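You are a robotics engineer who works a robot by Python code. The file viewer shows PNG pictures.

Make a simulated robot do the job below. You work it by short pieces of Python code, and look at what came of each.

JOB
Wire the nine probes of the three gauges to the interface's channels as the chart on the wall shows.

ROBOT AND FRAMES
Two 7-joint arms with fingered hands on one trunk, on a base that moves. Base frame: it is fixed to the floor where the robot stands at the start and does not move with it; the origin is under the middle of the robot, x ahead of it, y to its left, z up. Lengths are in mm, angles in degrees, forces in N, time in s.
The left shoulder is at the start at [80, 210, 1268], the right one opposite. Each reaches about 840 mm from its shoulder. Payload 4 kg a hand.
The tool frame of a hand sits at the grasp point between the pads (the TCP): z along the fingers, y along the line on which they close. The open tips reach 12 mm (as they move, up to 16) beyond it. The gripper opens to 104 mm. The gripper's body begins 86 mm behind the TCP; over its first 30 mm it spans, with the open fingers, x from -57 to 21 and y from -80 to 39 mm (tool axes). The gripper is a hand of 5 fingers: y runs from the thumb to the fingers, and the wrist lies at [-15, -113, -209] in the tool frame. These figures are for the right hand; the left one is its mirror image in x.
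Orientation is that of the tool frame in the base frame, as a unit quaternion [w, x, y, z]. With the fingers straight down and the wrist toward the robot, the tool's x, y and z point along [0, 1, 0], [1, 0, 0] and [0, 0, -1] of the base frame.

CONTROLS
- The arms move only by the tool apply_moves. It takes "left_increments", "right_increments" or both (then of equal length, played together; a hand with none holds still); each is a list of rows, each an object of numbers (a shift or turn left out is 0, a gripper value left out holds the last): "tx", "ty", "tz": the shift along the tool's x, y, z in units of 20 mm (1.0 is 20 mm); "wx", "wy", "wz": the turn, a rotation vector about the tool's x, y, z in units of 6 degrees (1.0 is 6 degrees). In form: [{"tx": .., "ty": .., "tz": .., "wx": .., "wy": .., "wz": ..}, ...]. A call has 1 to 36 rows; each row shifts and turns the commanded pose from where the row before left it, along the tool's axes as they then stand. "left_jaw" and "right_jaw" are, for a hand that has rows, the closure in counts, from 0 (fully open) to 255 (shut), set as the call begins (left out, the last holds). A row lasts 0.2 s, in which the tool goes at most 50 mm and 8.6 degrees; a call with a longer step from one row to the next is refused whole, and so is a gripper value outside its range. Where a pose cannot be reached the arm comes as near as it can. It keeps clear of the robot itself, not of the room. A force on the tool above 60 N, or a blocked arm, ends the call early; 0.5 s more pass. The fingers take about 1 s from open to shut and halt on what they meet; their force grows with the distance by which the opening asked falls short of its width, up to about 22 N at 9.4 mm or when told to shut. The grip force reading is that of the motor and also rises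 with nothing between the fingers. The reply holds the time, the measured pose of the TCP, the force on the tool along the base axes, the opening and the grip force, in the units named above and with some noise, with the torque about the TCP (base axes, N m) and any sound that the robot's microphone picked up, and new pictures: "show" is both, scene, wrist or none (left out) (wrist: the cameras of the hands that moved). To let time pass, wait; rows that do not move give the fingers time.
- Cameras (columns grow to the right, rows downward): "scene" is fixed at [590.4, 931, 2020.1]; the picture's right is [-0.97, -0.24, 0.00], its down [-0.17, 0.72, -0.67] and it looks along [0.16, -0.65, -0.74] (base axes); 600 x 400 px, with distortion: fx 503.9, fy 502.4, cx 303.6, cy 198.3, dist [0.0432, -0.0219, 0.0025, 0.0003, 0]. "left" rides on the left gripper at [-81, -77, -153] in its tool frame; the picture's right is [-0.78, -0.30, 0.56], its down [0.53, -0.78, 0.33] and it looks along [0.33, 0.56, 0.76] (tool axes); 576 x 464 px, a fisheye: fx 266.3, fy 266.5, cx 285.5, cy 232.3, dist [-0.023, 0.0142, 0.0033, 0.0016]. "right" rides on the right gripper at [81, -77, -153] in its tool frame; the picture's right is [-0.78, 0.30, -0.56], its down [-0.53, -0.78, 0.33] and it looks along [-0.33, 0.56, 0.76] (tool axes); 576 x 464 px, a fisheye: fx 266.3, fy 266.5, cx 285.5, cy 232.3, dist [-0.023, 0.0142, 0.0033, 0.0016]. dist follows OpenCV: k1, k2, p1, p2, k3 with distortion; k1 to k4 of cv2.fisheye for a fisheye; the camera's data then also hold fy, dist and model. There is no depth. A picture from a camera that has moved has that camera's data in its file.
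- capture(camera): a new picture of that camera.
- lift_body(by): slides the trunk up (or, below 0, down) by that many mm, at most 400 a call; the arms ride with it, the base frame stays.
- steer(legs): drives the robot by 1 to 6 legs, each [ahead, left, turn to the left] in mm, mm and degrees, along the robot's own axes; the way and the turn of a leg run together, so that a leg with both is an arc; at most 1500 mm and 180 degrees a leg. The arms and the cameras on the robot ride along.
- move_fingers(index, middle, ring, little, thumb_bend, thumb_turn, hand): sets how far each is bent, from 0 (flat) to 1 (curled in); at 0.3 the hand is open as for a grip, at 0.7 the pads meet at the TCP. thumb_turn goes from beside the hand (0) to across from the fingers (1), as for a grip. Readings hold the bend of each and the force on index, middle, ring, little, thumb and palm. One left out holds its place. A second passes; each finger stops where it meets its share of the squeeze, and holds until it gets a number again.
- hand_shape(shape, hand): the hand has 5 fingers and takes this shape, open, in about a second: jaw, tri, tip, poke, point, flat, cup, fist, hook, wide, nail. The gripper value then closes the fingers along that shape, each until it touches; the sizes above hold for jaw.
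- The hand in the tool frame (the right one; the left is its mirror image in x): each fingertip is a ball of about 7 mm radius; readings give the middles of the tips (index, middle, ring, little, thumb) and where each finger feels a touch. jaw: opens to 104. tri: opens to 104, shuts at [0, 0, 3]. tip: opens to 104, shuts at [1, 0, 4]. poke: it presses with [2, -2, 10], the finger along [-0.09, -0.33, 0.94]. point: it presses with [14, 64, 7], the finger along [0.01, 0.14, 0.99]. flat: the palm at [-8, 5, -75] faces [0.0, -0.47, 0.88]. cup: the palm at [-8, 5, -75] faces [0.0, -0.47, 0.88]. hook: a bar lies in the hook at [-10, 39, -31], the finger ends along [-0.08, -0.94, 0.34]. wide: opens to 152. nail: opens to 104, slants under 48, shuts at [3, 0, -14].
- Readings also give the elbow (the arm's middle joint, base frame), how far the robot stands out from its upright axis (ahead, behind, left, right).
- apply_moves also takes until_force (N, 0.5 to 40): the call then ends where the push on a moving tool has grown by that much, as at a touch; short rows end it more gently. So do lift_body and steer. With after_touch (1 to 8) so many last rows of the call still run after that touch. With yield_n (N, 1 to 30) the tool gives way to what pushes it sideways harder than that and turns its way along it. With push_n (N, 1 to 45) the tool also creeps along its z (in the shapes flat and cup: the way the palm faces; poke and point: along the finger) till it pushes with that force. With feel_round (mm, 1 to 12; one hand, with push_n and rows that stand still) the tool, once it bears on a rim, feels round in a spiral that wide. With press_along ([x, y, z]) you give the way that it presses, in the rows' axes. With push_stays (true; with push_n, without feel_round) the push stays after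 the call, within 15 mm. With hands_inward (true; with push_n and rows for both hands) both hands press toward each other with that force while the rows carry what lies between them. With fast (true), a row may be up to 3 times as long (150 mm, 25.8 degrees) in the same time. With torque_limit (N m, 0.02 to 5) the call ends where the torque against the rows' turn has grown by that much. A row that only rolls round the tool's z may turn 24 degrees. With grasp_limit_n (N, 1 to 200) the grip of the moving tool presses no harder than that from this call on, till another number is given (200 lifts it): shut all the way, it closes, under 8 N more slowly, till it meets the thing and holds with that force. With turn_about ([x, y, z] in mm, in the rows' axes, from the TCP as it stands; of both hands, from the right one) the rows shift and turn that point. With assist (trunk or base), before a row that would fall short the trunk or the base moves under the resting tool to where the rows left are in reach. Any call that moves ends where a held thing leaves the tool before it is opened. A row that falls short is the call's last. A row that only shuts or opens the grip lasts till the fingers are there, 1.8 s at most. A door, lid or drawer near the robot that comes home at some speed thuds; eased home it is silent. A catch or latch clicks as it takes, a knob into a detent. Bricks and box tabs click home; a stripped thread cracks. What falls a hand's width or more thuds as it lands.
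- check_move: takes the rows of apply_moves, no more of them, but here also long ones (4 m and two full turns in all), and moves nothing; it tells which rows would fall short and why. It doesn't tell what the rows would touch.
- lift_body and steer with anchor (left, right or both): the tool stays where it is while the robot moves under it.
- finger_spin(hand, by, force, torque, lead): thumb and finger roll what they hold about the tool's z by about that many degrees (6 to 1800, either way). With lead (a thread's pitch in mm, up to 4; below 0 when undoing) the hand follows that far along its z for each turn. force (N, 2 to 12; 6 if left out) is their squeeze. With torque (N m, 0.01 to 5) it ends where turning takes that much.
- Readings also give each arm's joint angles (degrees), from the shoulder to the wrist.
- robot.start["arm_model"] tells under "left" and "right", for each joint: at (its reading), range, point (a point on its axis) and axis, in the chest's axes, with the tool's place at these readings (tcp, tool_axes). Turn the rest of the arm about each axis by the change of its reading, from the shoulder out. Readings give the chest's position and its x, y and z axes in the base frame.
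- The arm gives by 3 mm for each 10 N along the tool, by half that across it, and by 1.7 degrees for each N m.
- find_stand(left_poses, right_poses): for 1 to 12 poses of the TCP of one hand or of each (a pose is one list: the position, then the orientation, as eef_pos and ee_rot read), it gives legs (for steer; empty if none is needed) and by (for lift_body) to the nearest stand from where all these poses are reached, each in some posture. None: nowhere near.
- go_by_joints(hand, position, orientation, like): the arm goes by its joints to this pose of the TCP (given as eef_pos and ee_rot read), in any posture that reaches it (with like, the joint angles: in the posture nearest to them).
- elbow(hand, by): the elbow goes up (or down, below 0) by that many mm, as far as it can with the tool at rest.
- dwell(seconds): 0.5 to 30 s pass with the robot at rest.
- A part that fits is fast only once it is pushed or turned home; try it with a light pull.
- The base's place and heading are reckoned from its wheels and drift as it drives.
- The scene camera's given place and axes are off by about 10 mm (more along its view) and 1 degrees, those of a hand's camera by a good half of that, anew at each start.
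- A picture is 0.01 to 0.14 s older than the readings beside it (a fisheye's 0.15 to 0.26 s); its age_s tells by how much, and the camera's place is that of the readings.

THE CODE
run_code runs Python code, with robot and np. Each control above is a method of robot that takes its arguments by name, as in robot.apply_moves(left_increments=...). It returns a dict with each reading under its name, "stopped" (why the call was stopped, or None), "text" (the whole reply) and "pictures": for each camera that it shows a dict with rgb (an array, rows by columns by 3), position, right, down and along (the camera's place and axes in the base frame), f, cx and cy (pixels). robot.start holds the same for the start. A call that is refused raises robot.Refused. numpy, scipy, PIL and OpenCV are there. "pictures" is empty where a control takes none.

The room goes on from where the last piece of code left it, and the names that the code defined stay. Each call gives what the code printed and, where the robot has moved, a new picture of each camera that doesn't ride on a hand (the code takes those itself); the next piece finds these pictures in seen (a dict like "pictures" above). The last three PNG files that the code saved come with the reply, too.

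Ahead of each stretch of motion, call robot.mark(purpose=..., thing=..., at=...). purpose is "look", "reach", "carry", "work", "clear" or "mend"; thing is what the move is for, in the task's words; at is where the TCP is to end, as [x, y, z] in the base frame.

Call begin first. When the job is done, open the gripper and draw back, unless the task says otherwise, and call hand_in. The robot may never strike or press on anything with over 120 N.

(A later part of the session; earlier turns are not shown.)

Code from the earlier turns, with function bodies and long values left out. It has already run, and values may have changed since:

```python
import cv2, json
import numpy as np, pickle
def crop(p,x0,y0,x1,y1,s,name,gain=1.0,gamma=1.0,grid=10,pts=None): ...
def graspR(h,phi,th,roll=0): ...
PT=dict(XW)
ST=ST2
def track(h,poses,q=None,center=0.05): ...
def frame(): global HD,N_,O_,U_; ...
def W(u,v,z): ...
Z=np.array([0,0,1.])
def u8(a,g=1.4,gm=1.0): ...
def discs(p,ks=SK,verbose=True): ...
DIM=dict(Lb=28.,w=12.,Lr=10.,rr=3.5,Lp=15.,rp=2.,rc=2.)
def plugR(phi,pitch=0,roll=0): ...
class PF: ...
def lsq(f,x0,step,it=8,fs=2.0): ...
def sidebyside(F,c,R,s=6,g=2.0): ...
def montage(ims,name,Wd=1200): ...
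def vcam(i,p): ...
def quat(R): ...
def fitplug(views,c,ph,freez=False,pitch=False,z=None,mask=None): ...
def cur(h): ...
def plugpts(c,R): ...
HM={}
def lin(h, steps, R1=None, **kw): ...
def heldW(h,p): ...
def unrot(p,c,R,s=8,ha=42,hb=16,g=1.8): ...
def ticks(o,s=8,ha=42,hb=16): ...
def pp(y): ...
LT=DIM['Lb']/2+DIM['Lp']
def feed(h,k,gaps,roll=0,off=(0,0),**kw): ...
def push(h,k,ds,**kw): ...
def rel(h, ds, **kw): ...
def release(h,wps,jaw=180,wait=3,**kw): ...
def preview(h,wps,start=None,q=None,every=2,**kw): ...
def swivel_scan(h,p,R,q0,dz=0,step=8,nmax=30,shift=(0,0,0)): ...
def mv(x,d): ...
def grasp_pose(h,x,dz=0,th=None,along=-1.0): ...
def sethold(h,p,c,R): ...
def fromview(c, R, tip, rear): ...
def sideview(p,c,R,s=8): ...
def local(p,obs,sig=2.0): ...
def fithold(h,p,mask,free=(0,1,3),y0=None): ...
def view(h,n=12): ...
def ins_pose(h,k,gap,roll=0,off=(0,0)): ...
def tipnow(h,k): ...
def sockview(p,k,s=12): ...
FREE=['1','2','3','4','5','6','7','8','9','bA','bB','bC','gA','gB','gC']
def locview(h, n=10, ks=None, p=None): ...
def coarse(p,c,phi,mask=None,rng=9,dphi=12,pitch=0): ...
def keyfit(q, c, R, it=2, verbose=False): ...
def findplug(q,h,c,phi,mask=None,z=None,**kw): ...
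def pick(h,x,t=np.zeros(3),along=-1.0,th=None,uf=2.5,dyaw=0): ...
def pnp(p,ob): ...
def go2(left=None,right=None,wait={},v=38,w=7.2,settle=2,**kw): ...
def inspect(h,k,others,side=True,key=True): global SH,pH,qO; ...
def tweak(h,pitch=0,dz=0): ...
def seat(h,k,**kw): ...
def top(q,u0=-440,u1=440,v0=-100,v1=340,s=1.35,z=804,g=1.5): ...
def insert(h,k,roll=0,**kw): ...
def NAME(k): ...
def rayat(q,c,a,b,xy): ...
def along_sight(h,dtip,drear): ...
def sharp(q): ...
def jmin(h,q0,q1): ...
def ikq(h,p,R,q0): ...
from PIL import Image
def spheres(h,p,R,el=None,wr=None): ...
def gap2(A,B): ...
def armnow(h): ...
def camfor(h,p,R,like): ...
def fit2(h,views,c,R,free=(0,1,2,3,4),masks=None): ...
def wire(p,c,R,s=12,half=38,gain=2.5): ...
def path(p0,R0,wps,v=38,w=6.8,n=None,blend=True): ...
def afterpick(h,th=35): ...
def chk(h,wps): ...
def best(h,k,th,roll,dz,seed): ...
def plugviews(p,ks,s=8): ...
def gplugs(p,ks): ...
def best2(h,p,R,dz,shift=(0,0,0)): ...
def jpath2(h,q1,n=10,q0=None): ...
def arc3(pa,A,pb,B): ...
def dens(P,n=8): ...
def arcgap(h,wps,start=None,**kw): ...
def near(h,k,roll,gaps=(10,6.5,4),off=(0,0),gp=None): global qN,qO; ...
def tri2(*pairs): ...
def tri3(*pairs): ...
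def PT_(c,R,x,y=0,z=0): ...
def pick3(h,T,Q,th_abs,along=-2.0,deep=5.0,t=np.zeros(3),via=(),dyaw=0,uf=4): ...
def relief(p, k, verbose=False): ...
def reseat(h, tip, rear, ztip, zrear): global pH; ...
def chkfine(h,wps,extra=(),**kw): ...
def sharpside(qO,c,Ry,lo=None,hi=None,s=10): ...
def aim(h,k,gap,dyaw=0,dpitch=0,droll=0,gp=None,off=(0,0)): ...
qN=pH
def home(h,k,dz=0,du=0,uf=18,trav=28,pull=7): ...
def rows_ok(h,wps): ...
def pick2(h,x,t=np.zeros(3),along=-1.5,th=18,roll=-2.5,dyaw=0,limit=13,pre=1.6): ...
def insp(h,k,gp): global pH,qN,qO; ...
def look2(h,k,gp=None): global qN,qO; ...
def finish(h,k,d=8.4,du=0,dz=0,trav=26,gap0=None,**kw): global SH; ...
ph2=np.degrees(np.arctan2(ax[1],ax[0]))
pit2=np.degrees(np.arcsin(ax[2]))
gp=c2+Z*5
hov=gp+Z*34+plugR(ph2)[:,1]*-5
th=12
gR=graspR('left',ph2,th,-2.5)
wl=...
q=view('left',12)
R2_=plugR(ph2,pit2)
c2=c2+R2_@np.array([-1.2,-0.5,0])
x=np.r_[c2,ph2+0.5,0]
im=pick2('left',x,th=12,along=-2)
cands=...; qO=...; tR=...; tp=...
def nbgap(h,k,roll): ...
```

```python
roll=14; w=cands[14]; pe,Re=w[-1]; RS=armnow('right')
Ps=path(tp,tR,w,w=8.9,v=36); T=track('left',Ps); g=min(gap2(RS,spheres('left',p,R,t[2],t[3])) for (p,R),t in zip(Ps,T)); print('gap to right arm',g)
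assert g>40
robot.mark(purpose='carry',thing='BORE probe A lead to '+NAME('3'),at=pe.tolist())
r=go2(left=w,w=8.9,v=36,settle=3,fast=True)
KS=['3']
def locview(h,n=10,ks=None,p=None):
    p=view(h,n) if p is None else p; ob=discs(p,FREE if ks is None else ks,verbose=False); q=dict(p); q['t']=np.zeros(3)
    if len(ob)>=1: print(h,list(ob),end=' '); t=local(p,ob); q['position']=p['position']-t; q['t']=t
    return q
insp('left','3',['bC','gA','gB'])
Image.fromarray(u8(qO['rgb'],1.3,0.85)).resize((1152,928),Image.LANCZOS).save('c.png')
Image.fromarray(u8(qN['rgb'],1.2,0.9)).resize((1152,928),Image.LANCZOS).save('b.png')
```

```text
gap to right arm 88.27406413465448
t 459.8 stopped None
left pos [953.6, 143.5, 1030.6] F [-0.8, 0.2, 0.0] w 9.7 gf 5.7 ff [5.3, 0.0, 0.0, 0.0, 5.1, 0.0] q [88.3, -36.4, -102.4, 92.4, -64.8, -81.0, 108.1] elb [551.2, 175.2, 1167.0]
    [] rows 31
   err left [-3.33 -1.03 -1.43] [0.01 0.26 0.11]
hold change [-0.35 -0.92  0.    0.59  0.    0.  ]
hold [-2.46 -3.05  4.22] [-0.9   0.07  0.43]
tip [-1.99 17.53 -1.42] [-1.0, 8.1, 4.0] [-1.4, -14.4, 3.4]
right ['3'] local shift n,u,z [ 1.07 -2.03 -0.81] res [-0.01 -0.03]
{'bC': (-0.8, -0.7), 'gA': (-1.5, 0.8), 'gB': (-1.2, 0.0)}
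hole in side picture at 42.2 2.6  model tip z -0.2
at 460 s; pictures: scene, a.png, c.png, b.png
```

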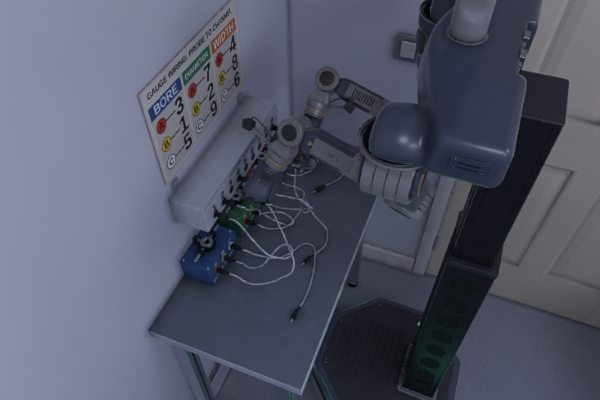

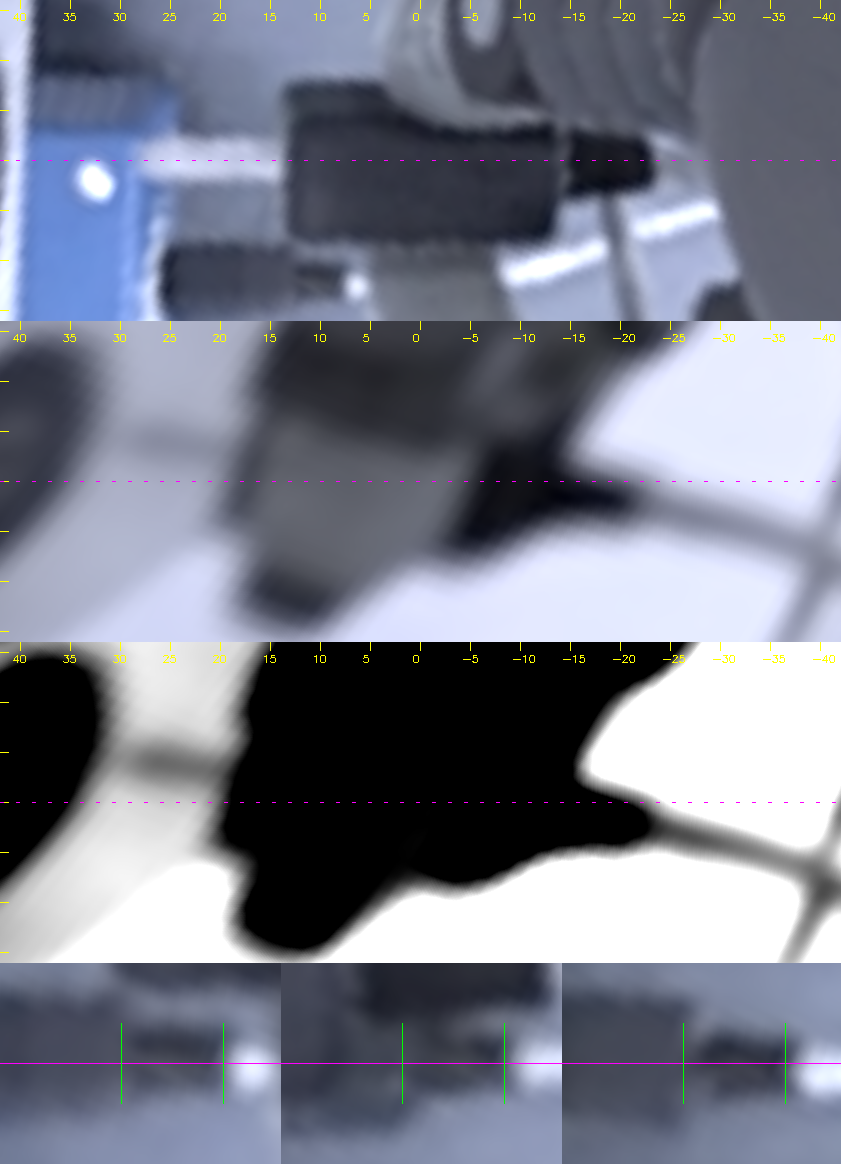

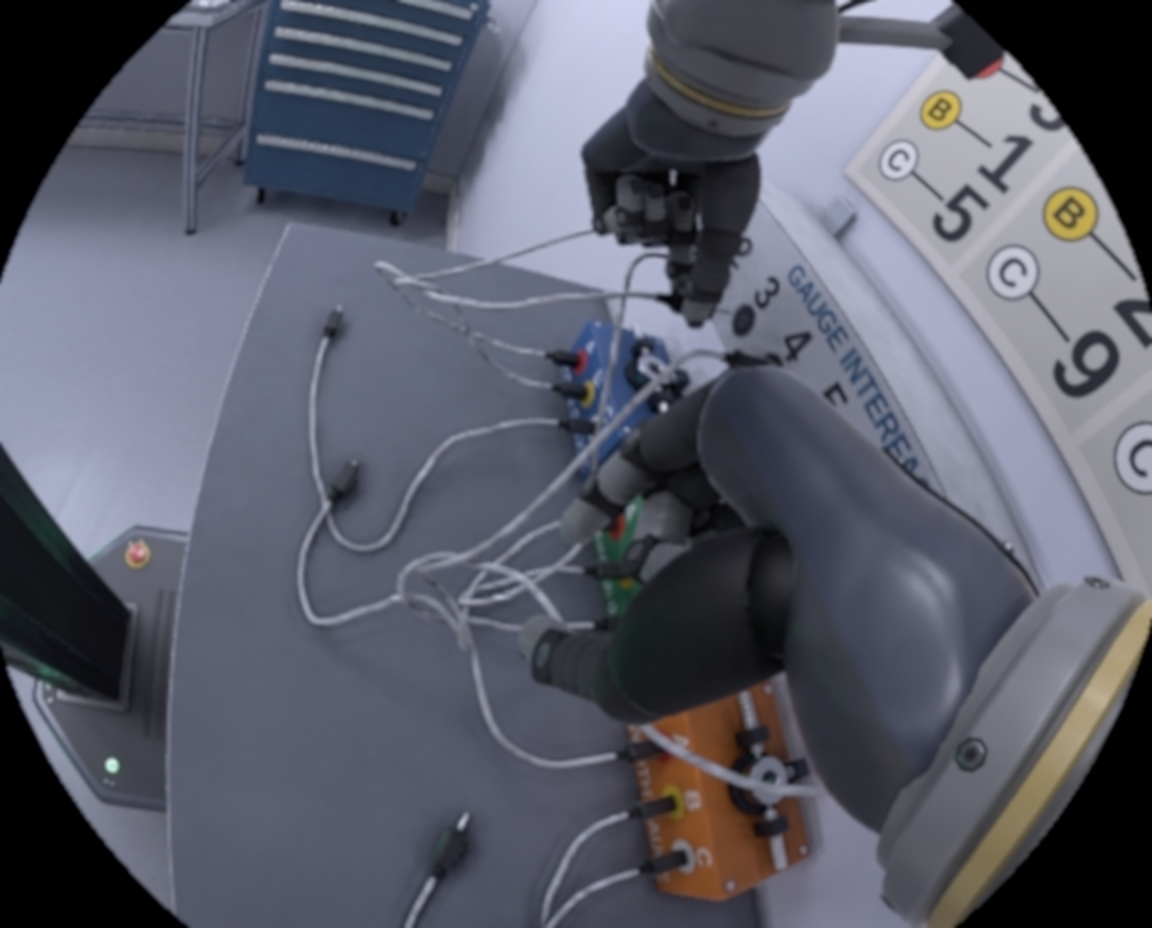

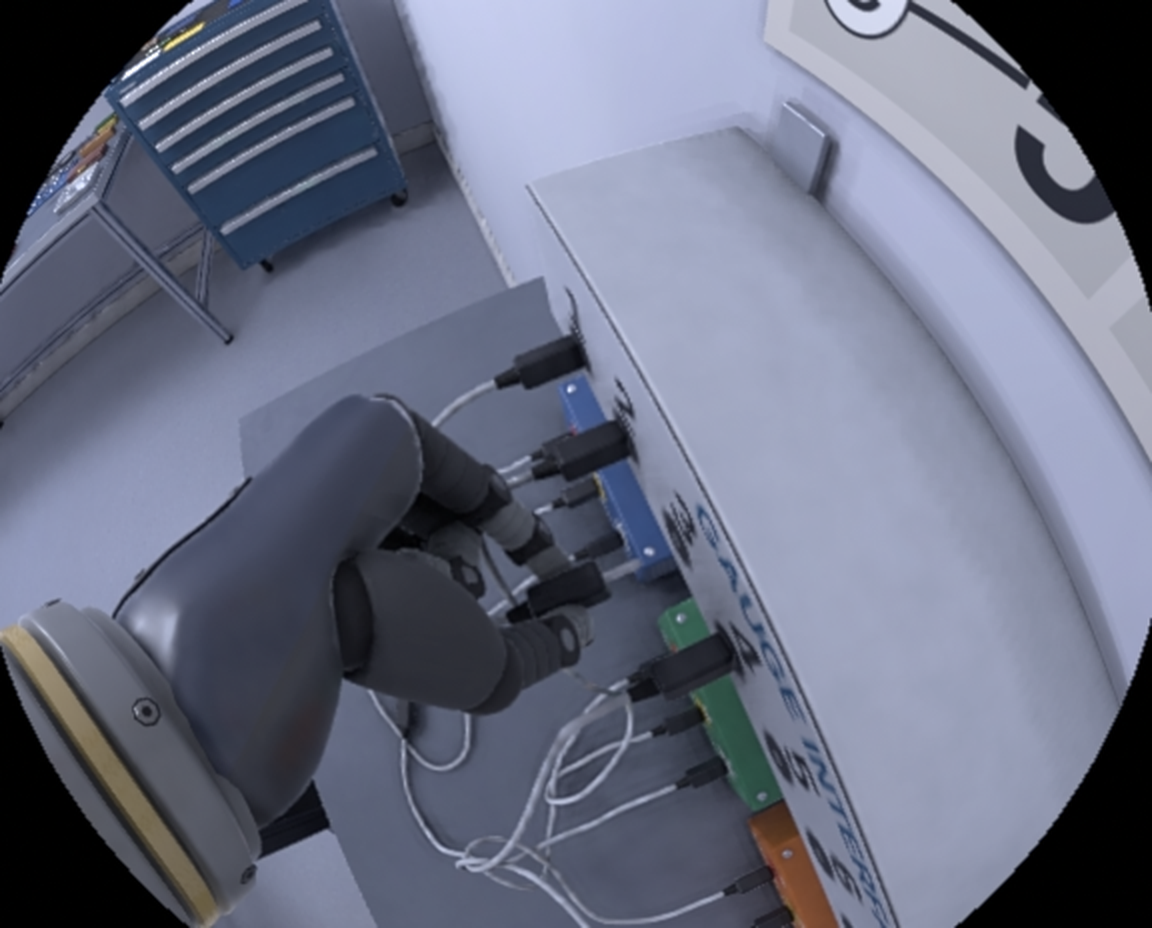

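```python
ob=discs(qN,['3','5','6'],verbose=True); t=local(qN,ob) if ob else None
SH=-N_*1.3+U_*0.5; look2('left','3',['bC','gA','gB'])
```

```text
3 [ 0.66  0.   -7.42] R 11.2 res 0.32 n 48 True
5 [-1.92 -0.   -7.52] R 11.2 res 0.14 n 48 True
6 [-3.6   0.   -7.41] R 11.2 res 0.21 n 48 True
local shift n,u,z [-1.08 -0.29 -1.5 ] res [-0.04 -0.07  0.11  0.2  -0.06 -0.12]
right ['3'] local shift n,u,z [ 1.07 -2.03 -0.81] res [-0.01 -0.03]
{'bC': (-0.8, -0.7), 'gA': (-1.5, 0.7), 'gB': (-1.2, 0.0)}
hole in side picture at 40.5 2.9  model tip z -0.2
at 460 s; pictures: a.png
```

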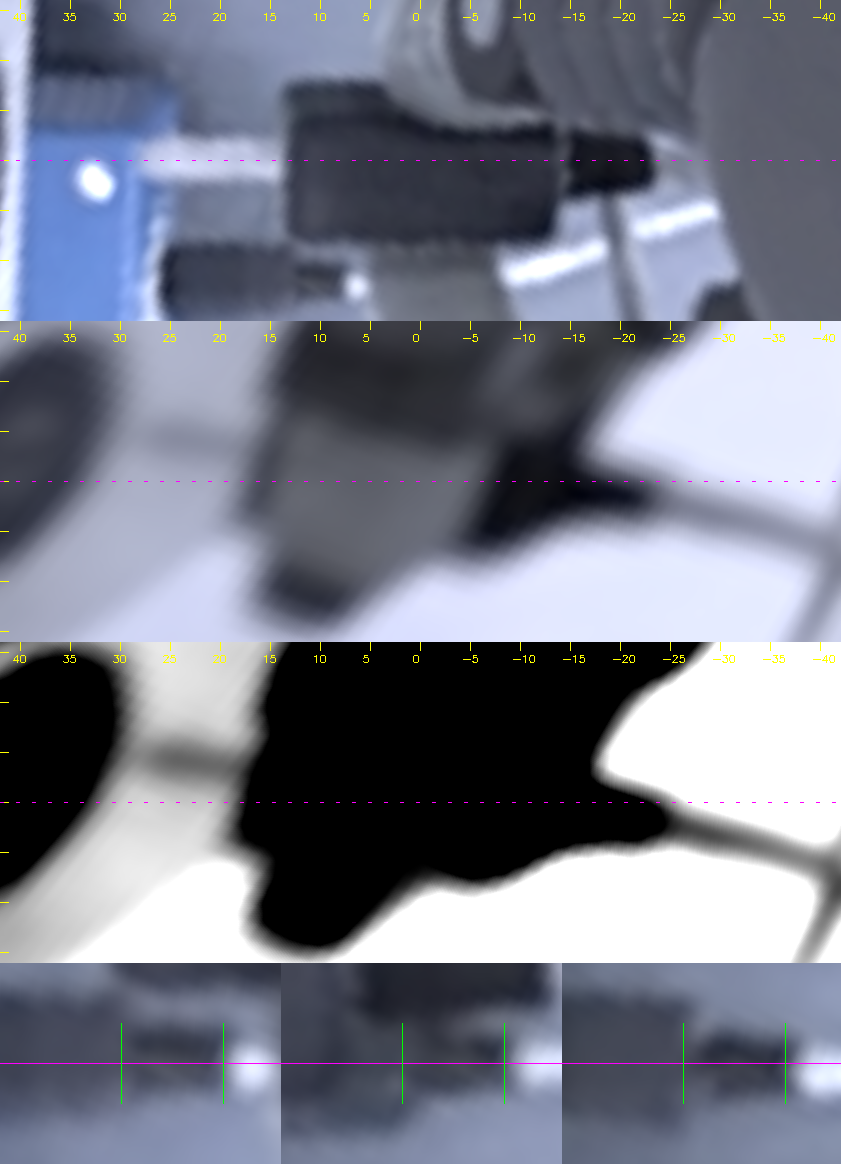

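```python
SH=-N_*1.2+U_*0.1
reseat('left',(27.5,0),(-23.3,0.1),4.6,-2.0); print(tipnow('left','3'))
robot.mark(purpose='work',thing='push the plug into socket '+NAME('3'),at=(cur('left')[0]+N_*30).tolist())
aim('left','3',4.5,dpitch=-7,dyaw=0,gp=['bC','gA','gB'])
```

```text
hold [-2.86 -3.4   3.28] [-0.95  0.02  0.31]
axis n,u,z [ 0.99 -0.01  0.13]
[-2.85 16.61  3.33]
t 461.0 stopped None
left pos [965.8, 144.9, 1030.2] F [-1.4, 0.7, 0.0] w 9.7 gf 6.3 ff [5.4, 0.1, 0.1, 0.0, 5.2, 0.1] q [98.3, -42.4, -105.3, 87.3, -67.1, -84.0, 100.7] elb [584.0, 139.5, 1184.6]
tip [-0.    2.91 -0.29] [-1.0, 8.1, 4.0] [-1.4, -14.4, 3.4]
right ['3'] local shift n,u,z [ 1.05 -1.95 -0.77] res [-0.01 -0.03]
{'bC': (0.8, -0.7), 'gA': (2.0, -0.8), 'gB': (0.5, 0.4)}
hole in side picture at 30.2 0.3  model tip z 0.2
at 461 s; pictures: scene, a.png
```

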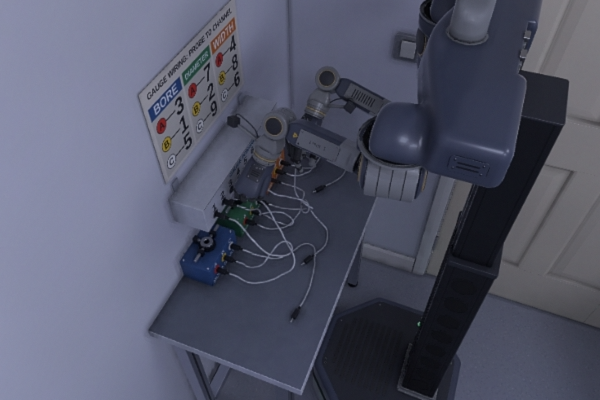

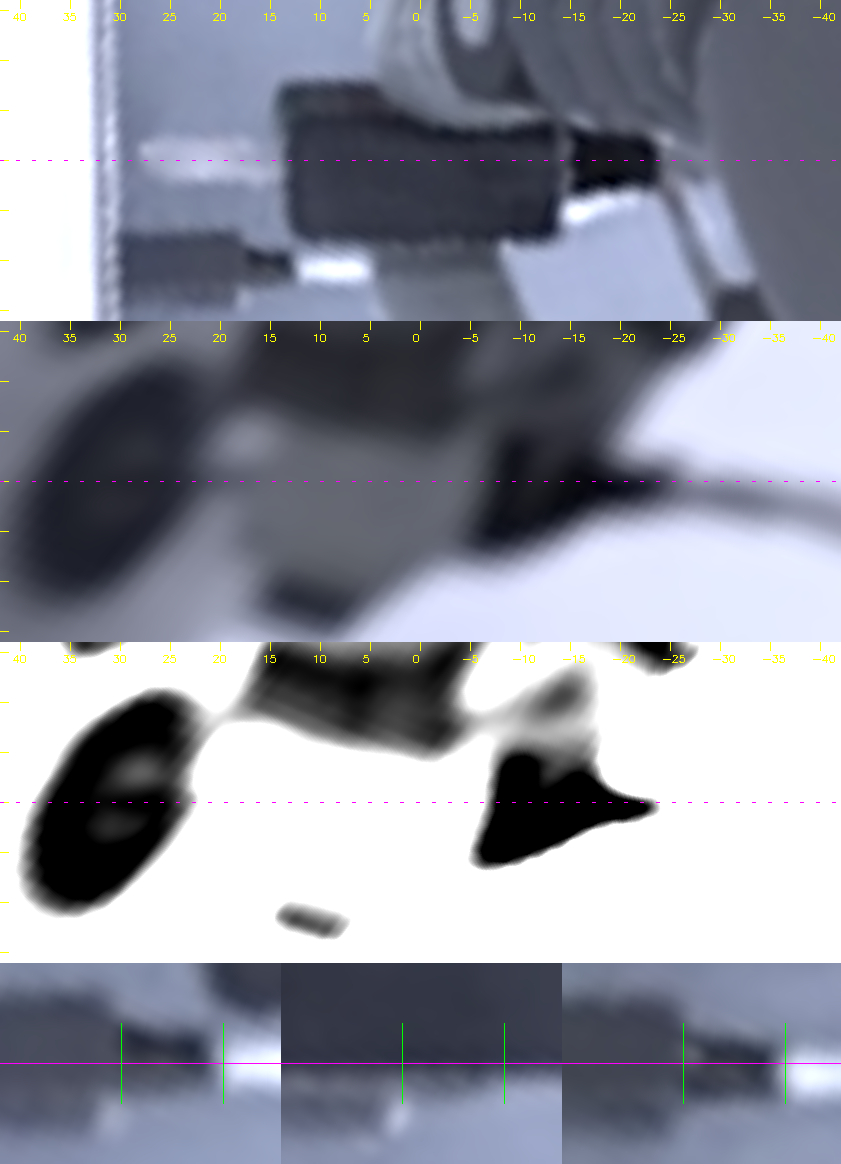

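```python
robot.mark(purpose='work',thing='bore gauge probe A lead: plug into channel 3',at=(cur('left')[0]+N_*18).tolist())
ok=finish('left','3',10.0,gap0=4.0,trav=24); print(ok)
```

```text
t 463.4 stopped stopped in row 7 (left hand): the force on the tool changed by as much as was asked; the commanded pose now lies on the row's line, as far along as the tool got
left pos [974.7, 145.1, 1031.5] F [-2.4, 0.5, -1.0] w 7.7 gf 10.3 ff [9.1, 0.0, 0.0, 0.0, 9.1, 0.1] q [100.5, -43.3, -105.9, 85.8, -67.6, -83.2, 100.2] elb [589.4, 134.9, 1188.7]
   F n,u,z [-2.44  0.2  -1.  ] tcp [  93.48   25.7  1032.16] ["stopped in row 7 (left hand): the force on the tool changed by as much as was asked; the commanded pose now lies on the row's line, as far along as the tool got"]
gap -4.923190045358948 [-1.0, 8.1, 4.0] [-0.4, -14.9, 1.7]
t 467.5 stopped None
left pos [988.0, 144.0, 1032.5] F [-2.9, 0.3, 1.1] w 4.4 gf 22.1 ff [20.9, 0.0, 0.1, 0.1, 22.0, 0.0] q [103.5, -45.1, -106.6, 83.3, -68.7, -82.2, 100.1] elb [603.7, 132.5, 1198.0]
   F n,u,z [-2.91 -0.06  1.1 ] tcp [  92.79   13.28 1032.45] []
   tip [  0.52 -17.37   2.  ] [-3.28, -0.4, 0.76]
NO SNAP
[-2.0, 6.8, 3.9] [6.9, -13.4, 1.6]
False
at 468 s; pictures: scene, a.png
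```

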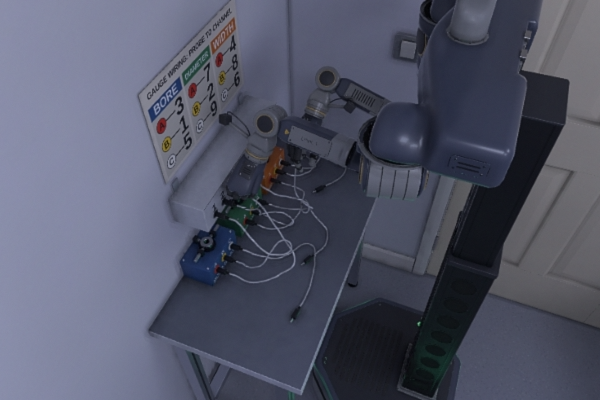

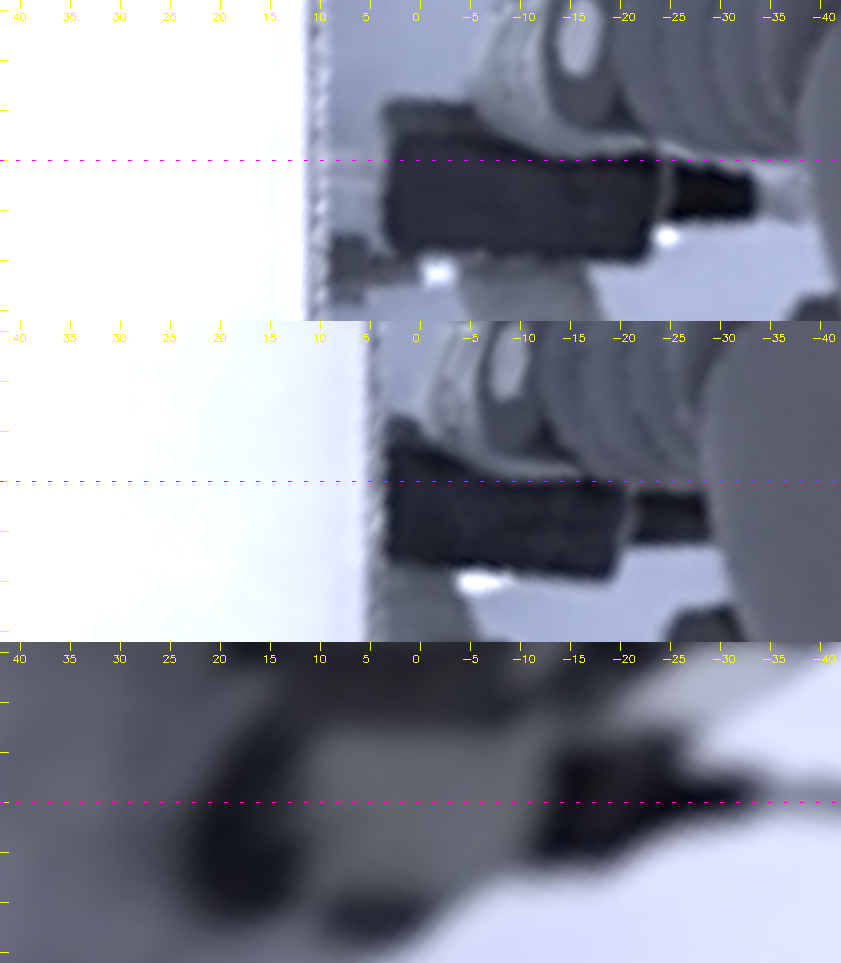

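```python
print(ST['text'])
p=view('left',16); q=view('right',16)
montage([u8(p['rgb']) if p['rgb'].dtype!=np.uint8 else p['rgb']],'b.png')
montage([u8(q['rgb']) if q['rgb'].dtype!=np.uint8 else q['rgb']],'c.png')
```

```text
time: 467.5
left_eef_pos: [988.0, 144.0, 1032.5]
left_ee_rot: [0.151, 0.057, 0.98, -0.12]
left_force: [-2.9, 0.3, 1.1]
left_mean force: [-3.28, -0.4, 0.76]
left_wrist_torque: [0.04, 0.03, 0.1]
left_width: 4.4
left_grasp_force: 22.1
left_shape: tip
left_bend: [0.69, 1.0, 1.0, 1.0, 0.64, 1.0]
left_finger forces: [20.9, 0.0, 0.1, 0.1, 22.0, 0.0]
left_fingertips: [[-2.0, 6.8, 3.9], [8.3, -2.8, -59.0], [25.7, -4.1, -66.2], [36.4, -5.5, -70.9], [6.9, -13.4, 1.6]]
left_touch: [[-2.3, 3.7, 4.2], -, -, -, [6.7, -8.6, 2.0]]
left_joint angles: [103.5, -45.1, -106.6, 83.3, -68.7, -82.2, 100.1]
left_elbow: [603.7, 132.5, 1198.0]
right_eef_pos: [837.2, -9.7, 1015.2]
right_ee_rot: [-0.083, 0.266, 0.956, 0.094]
right_force: [0.7, -0.3, 0.4]
right_mean force: [0.23, -0.33, -0.1]
right_wrist_torque: [0.03, 0.01, 0.0]
right_width: 31.3
right_grasp_force: 0.1
right_shape: tip
right_bend: [0.59, 0.93, 0.95, 0.96, 0.58, 1.0]
right_finger forces: [0.1, 0.0, 0.0, 0.0, 0.0, 0.1]
right_fingertips: [[-0.2, 21.5, 4.3], [-9.2, -4.1, -46.7], [-23.9, -7.5, -55.6], [-36.5, -8.2, -61.7], [-1.5, -23.7, 2.6]]
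right_joint angles: [61.6, 3.5, -54.3, 101.1, 49.3, -96.0, -60.8]
right_elbow: [531.1, -88.1, 1112.1]
left joints allow a turn about the tool's z of: [360.0, -10.0]
a touch in row 15; it went on from row 16
trunk travel left (down, up): [-787.0, 53.0]
robot x, y, heading: [492.6, 139.8, -7.3]
stands out: [502.0, 270.0, 294.0, 308.0]
chest position: [494.1, 139.4, 1413.1]
chest axes: [[0.9916, -0.129, -0.0011], [0.129, 0.9916, 0.001], [0.001, -0.0012, 1.0]]
at 468 s; pictures: b.png, c.png
```

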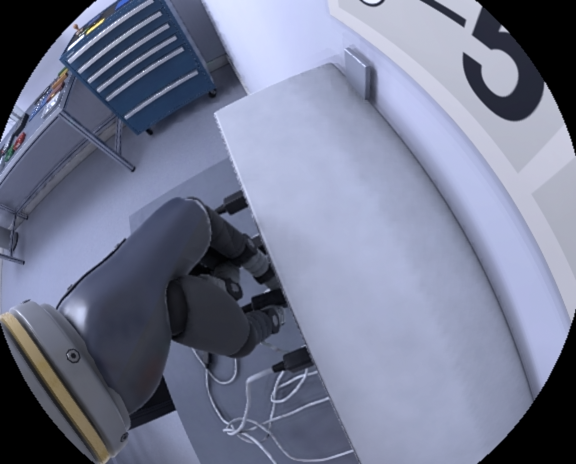

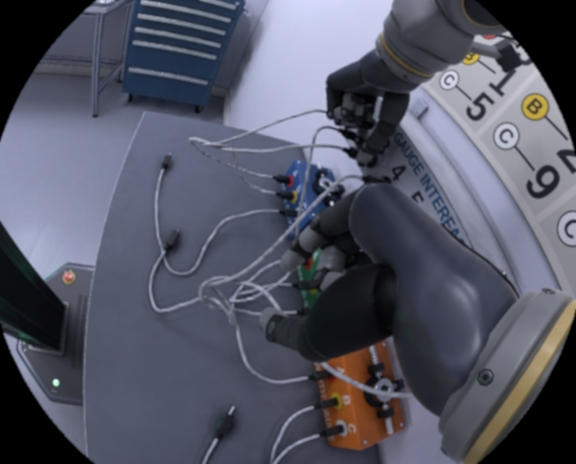

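```python
print(DIM, LT, SH, PT['3'])
ims=[ticks(unrot(p,PT[k]+SH-N_*DIM['Lb']/2,plugR(HD),s=10,g=2.2),10) for k in '234']
montage(ims,'a.png')
montage([crop(p,(270,300),60) if False else u8(cv2.resize(p['rgb'][170:400,190:340],None,fx=4,fy=4,interpolation=cv2.INTER_CUBIC).astype(float),1.6,0.8)],'b.png')
```

```text
{'Lb': 26.6, 'w': 10.7, 'Lr': 10.2, 'rr': 3.4, 'Lp': 13.7, 'rp': 1.9, 'rc': 1.9} 27.0 [-0.1   0.11  0.  ] [1000.67  136.43 1029.22]
at 468 s; pictures: a.png, b.png
```

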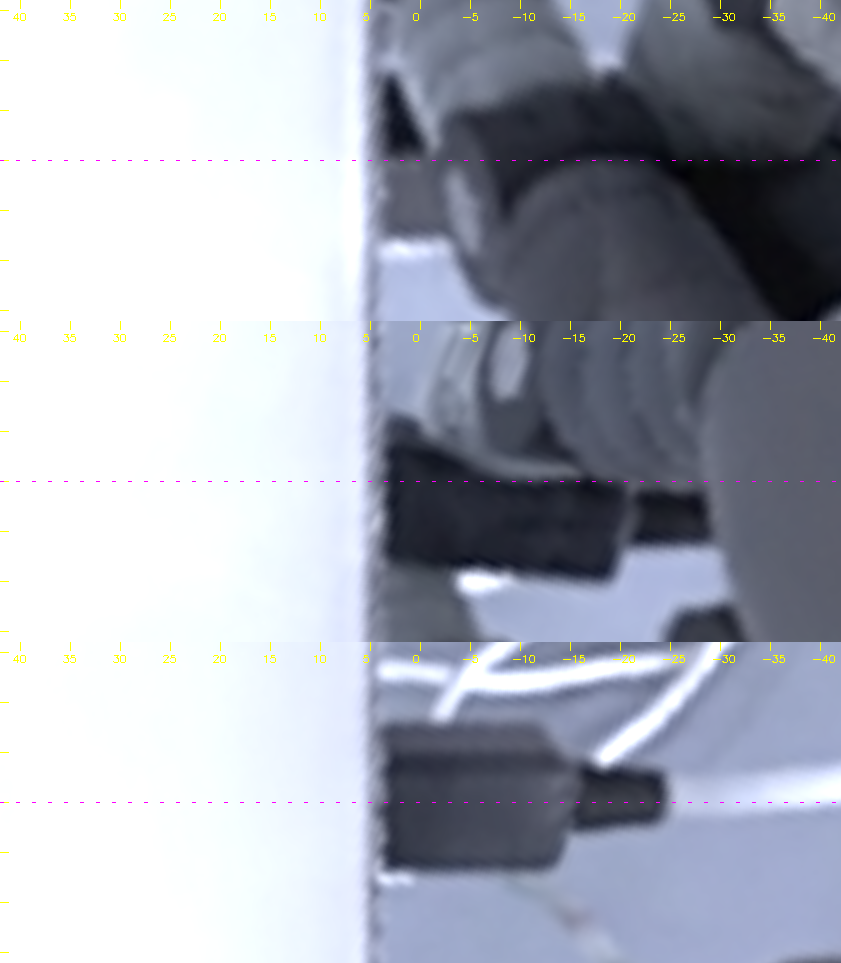

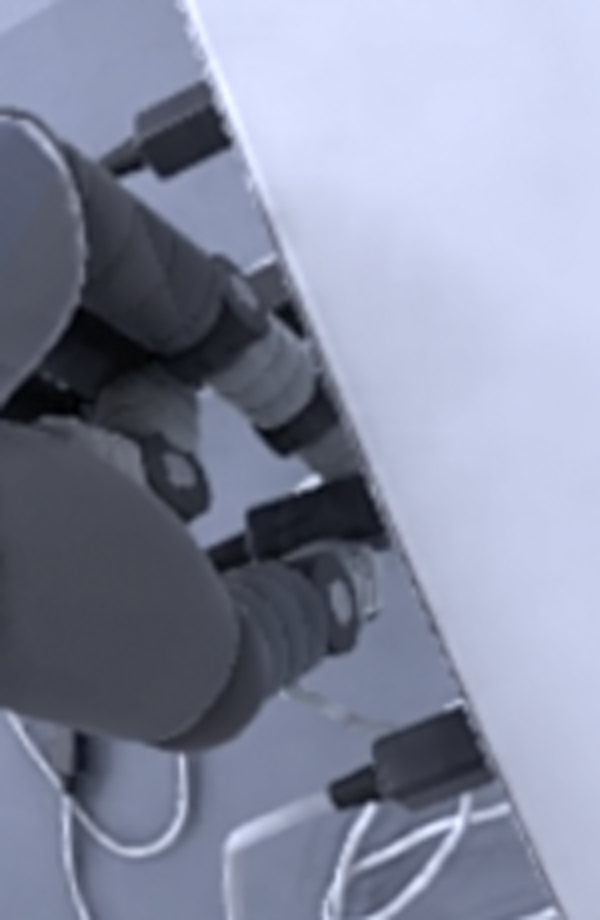

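```python
h='left'
robot.mark(purpose='mend',thing='bore gauge probe A lead: take the plug farther back to press it into channel 3',at=(cur(h)[0]-N_*10.4-U_*2.3).tolist())
r=rel(h,[(0,0,0),(0,0,0),(-5,-1.2,0),(-5.4,-1.1,0),(0,0,0)],left_jaw=198)
print(r['left_fingertips'][0],r['left_fingertips'][4])
p=view('left',8); qo=view('right',12); qo['position']=qo['position']-qO['t']
montage([sockview(p,'3',10),sockview(p,'4',10),sideview(qo,PT['3']-N_*13.3,plugR(HD),10)],'a.png')
```

```text
t 469.9 stopped None
left pos [977.2, 141.1, 1031.0] F [0.8, -2.7, 1.0] w 23.1 gf 0.1 ff [3.0, 0.0, 0.1, 0.0, 0.1, 0.0] q [100.6, -44.1, -105.7, 85.0, -68.5, -82.8, 100.5] elb [589.1, 133.1, 1193.3]
   F n,u,z [ 1.12 -2.58  1.  ] tcp [  90.77   24.21 1031.68] []
[0.1, 19.7, 3.9] [0.5, -20.1, 2.7]
at 470 s; pictures: scene, a.png
```

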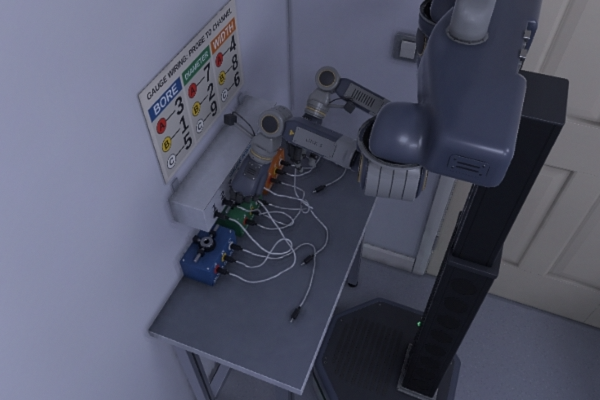

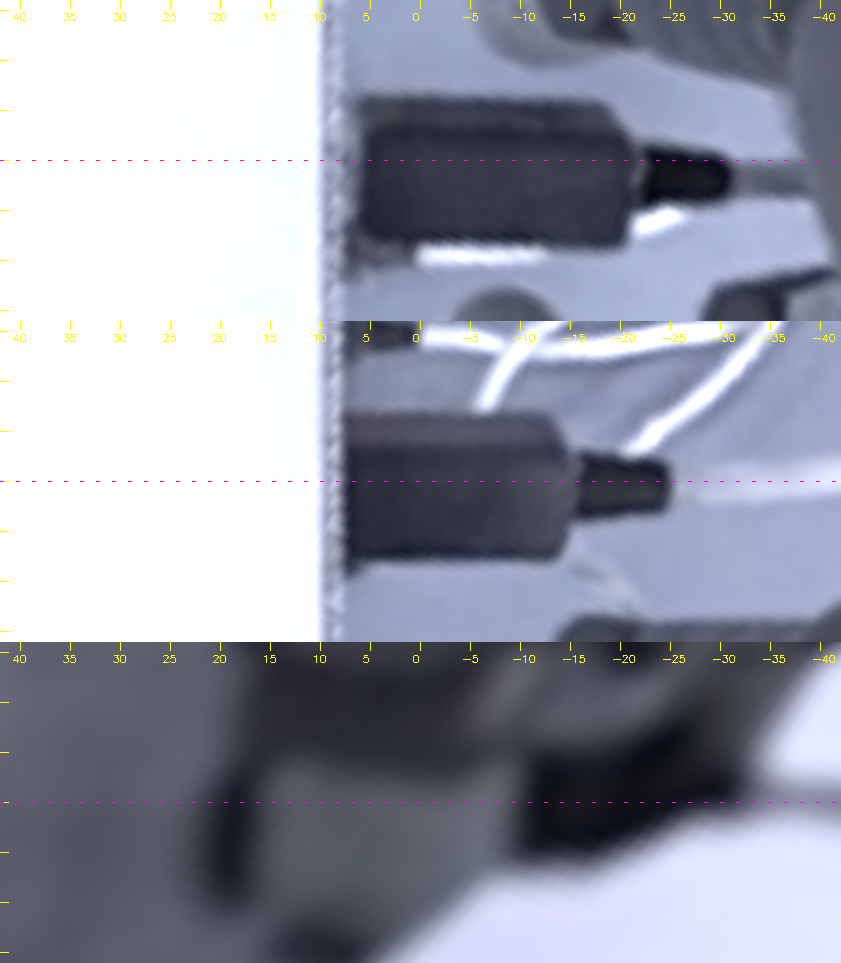

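```python
r=rel(h,[(-0.7,-0.2,0),(-0.7,0,0)]+[(0,0,0)]*4,left_jaw=255,grasp_limit_n=13)
print(r['left_fingertips'][0],r['left_fingertips'][4],r['left_touch'],r['left_wrist_torque'],r['left_mean force'])
p=view('left',8)
montage([sockview(p,'3',10),sockview(p,'4',10)],'a.png')
```

```text
t 472.4 stopped None
left pos [974.6, 143.0, 1031.3] F [-2.5, 0.4, -0.8] w 8.4 gf 13.3 ff [12.8, 0.0, 0.0, 0.0, 12.7, 0.0] q [100.5, -44.0, -105.5, 85.2, -68.4, -82.9, 100.6] elb [589.1, 133.1, 1193.3]
   F n,u,z [-2.53  0.09 -0.8 ] tcp [  91.26   25.51 1030.68] []
[-3.1, 9.8, 3.9] [-0.8, -12.5, 2.4] [[-4.4, 6.4, 3.7], None, None, None, [-0.7, -6.5, 2.8]] [0.03, 0.03, 0.08] [-2.46, 0.87, -0.21]
at 472 s; pictures: scene, a.png
```

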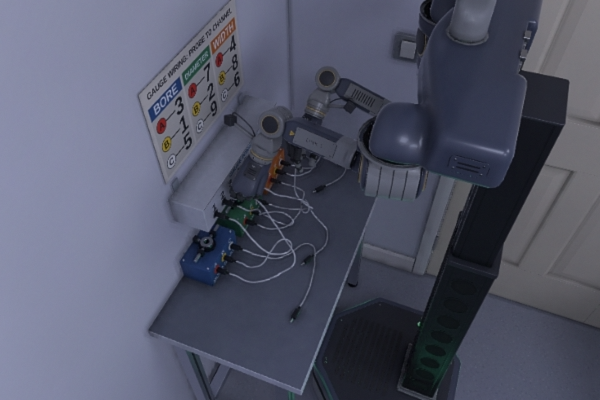

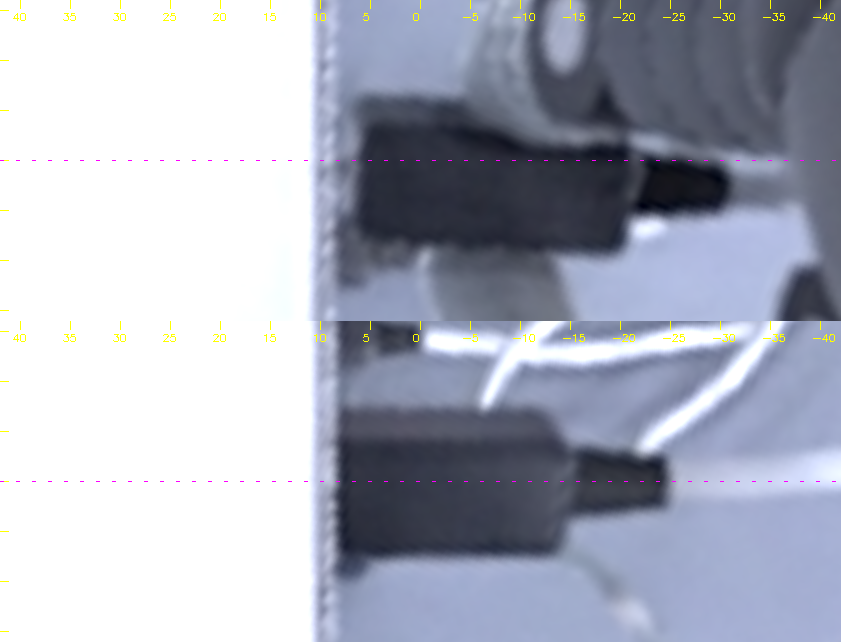

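```python
robot.mark(purpose='work',thing='bore gauge probe A lead: press the plug home in channel 3',at=(cur('left')[0]+N_*8-U_*2.5).tolist())
r=rel(h,[(0,-1.3,0),(0,-1.2,0)]+[(0,0,0)]*3)
print(r['left_fingertips'][0],r['left_fingertips'][4],r['left_touch'],r['left_wrist_torque'],r['left_mean force'])
p=view('left',8)
montage([sockview(p,'3',10),sockview(p,'4',10)],'a.png')
```

```text
t 473.6 stopped None
left pos [973.4, 141.7, 1031.6] F [-2.9, 0.9, -0.1] w 8.7 gf 12.7 ff [13.2, 0.0, 0.0, 0.0, 11.5, 0.1] q [100.3, -44.1, -105.6, 85.0, -68.6, -83.0, 100.8] elb [592.2, 132.8, 1193.2]
   F n,u,z [-2.99  0.54 -0.1 ] tcp [  89.61   26.23 1031.73] []
[-3.1, 9.8, 3.9] [-2.0, -12.3, 3.0] [[-4.3, 5.7, 4.2], None, None, None, [-2.5, -7.4, 2.4]] [0.0, 0.08, 0.06] [-2.51, 2.06, 0.08]
at 474 s; pictures: scene, a.png
```

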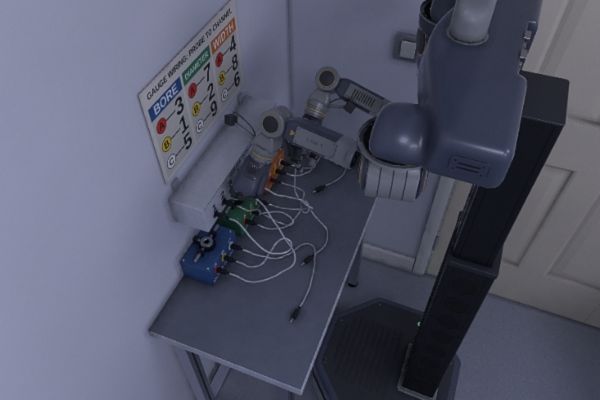

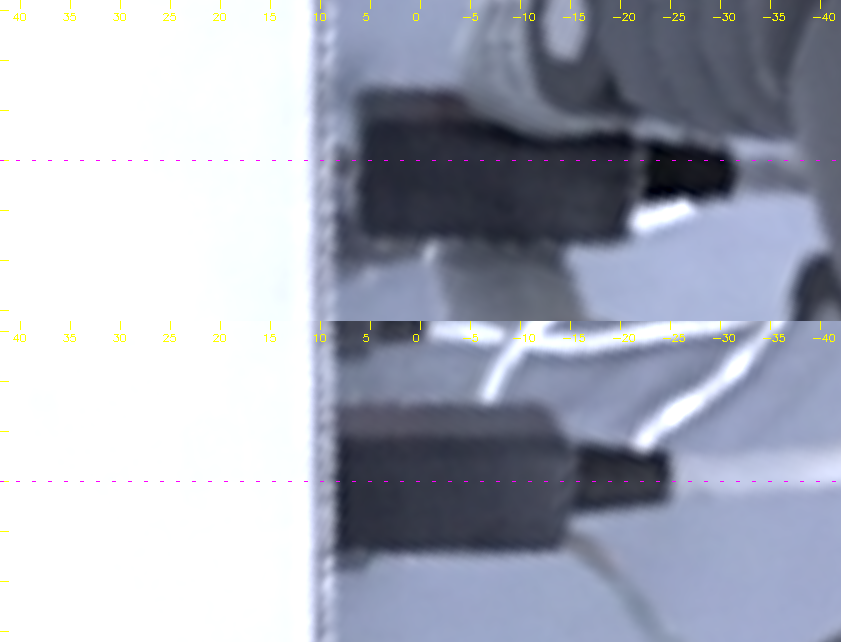

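```python
ok,im=seat(h,'3',trav=18,pull=8,du=-1.2)
print(ST['left_fingertips'][0],ST['left_fingertips'][4],ST['left_wrist_torque'],ST['left_mean force'])
p=view('left',8)
montage([sockview(p,'3',10),sockview(p,'4',10)],'a.png')
```

```text
t 476.8 stopped None
left pos [983.3, 140.3, 1031.9] F [-5.5, 1.6, -0.8] w 7.4 gf 22.3 ff [21.6, 0.0, 0.0, 0.0, 20.8, 0.0] q [102.8, -45.5, -106.3, 82.8, -69.5, -82.1, 100.7] elb [598.2, 128.1, 1201.1]
   F n,u,z [-5.65  0.92 -0.8 ] tcp [  88.59   16.88 1032.75] ['heard: snap']
   tip [ -3.71 -13.76   2.14] [-6.35, 1.48, 0.8]
t 477.7 stopped None
left pos [982.7, 137.7, 1031.7] F [3.5, 1.1, 0.9] w 7.4 gf 22.3 ff [21.7, 0.0, 0.0, 0.0, 20.2, 0.1] q [101.7, -45.0, -105.9, 83.7, -69.3, -82.1, 100.8] elb [595.9, 131.2, 1196.5]
   F n,u,z [3.34 1.52 0.9 ] tcp [  88.87   19.33 1032.35] []
SNAP
[-0.6, 9.7, 4.3] [-0.4, -11.7, 2.5] [-0.01, 0.02, 0.01] [2.36, 1.5, 0.5]
at 478 s; pictures: scene, a.png
```

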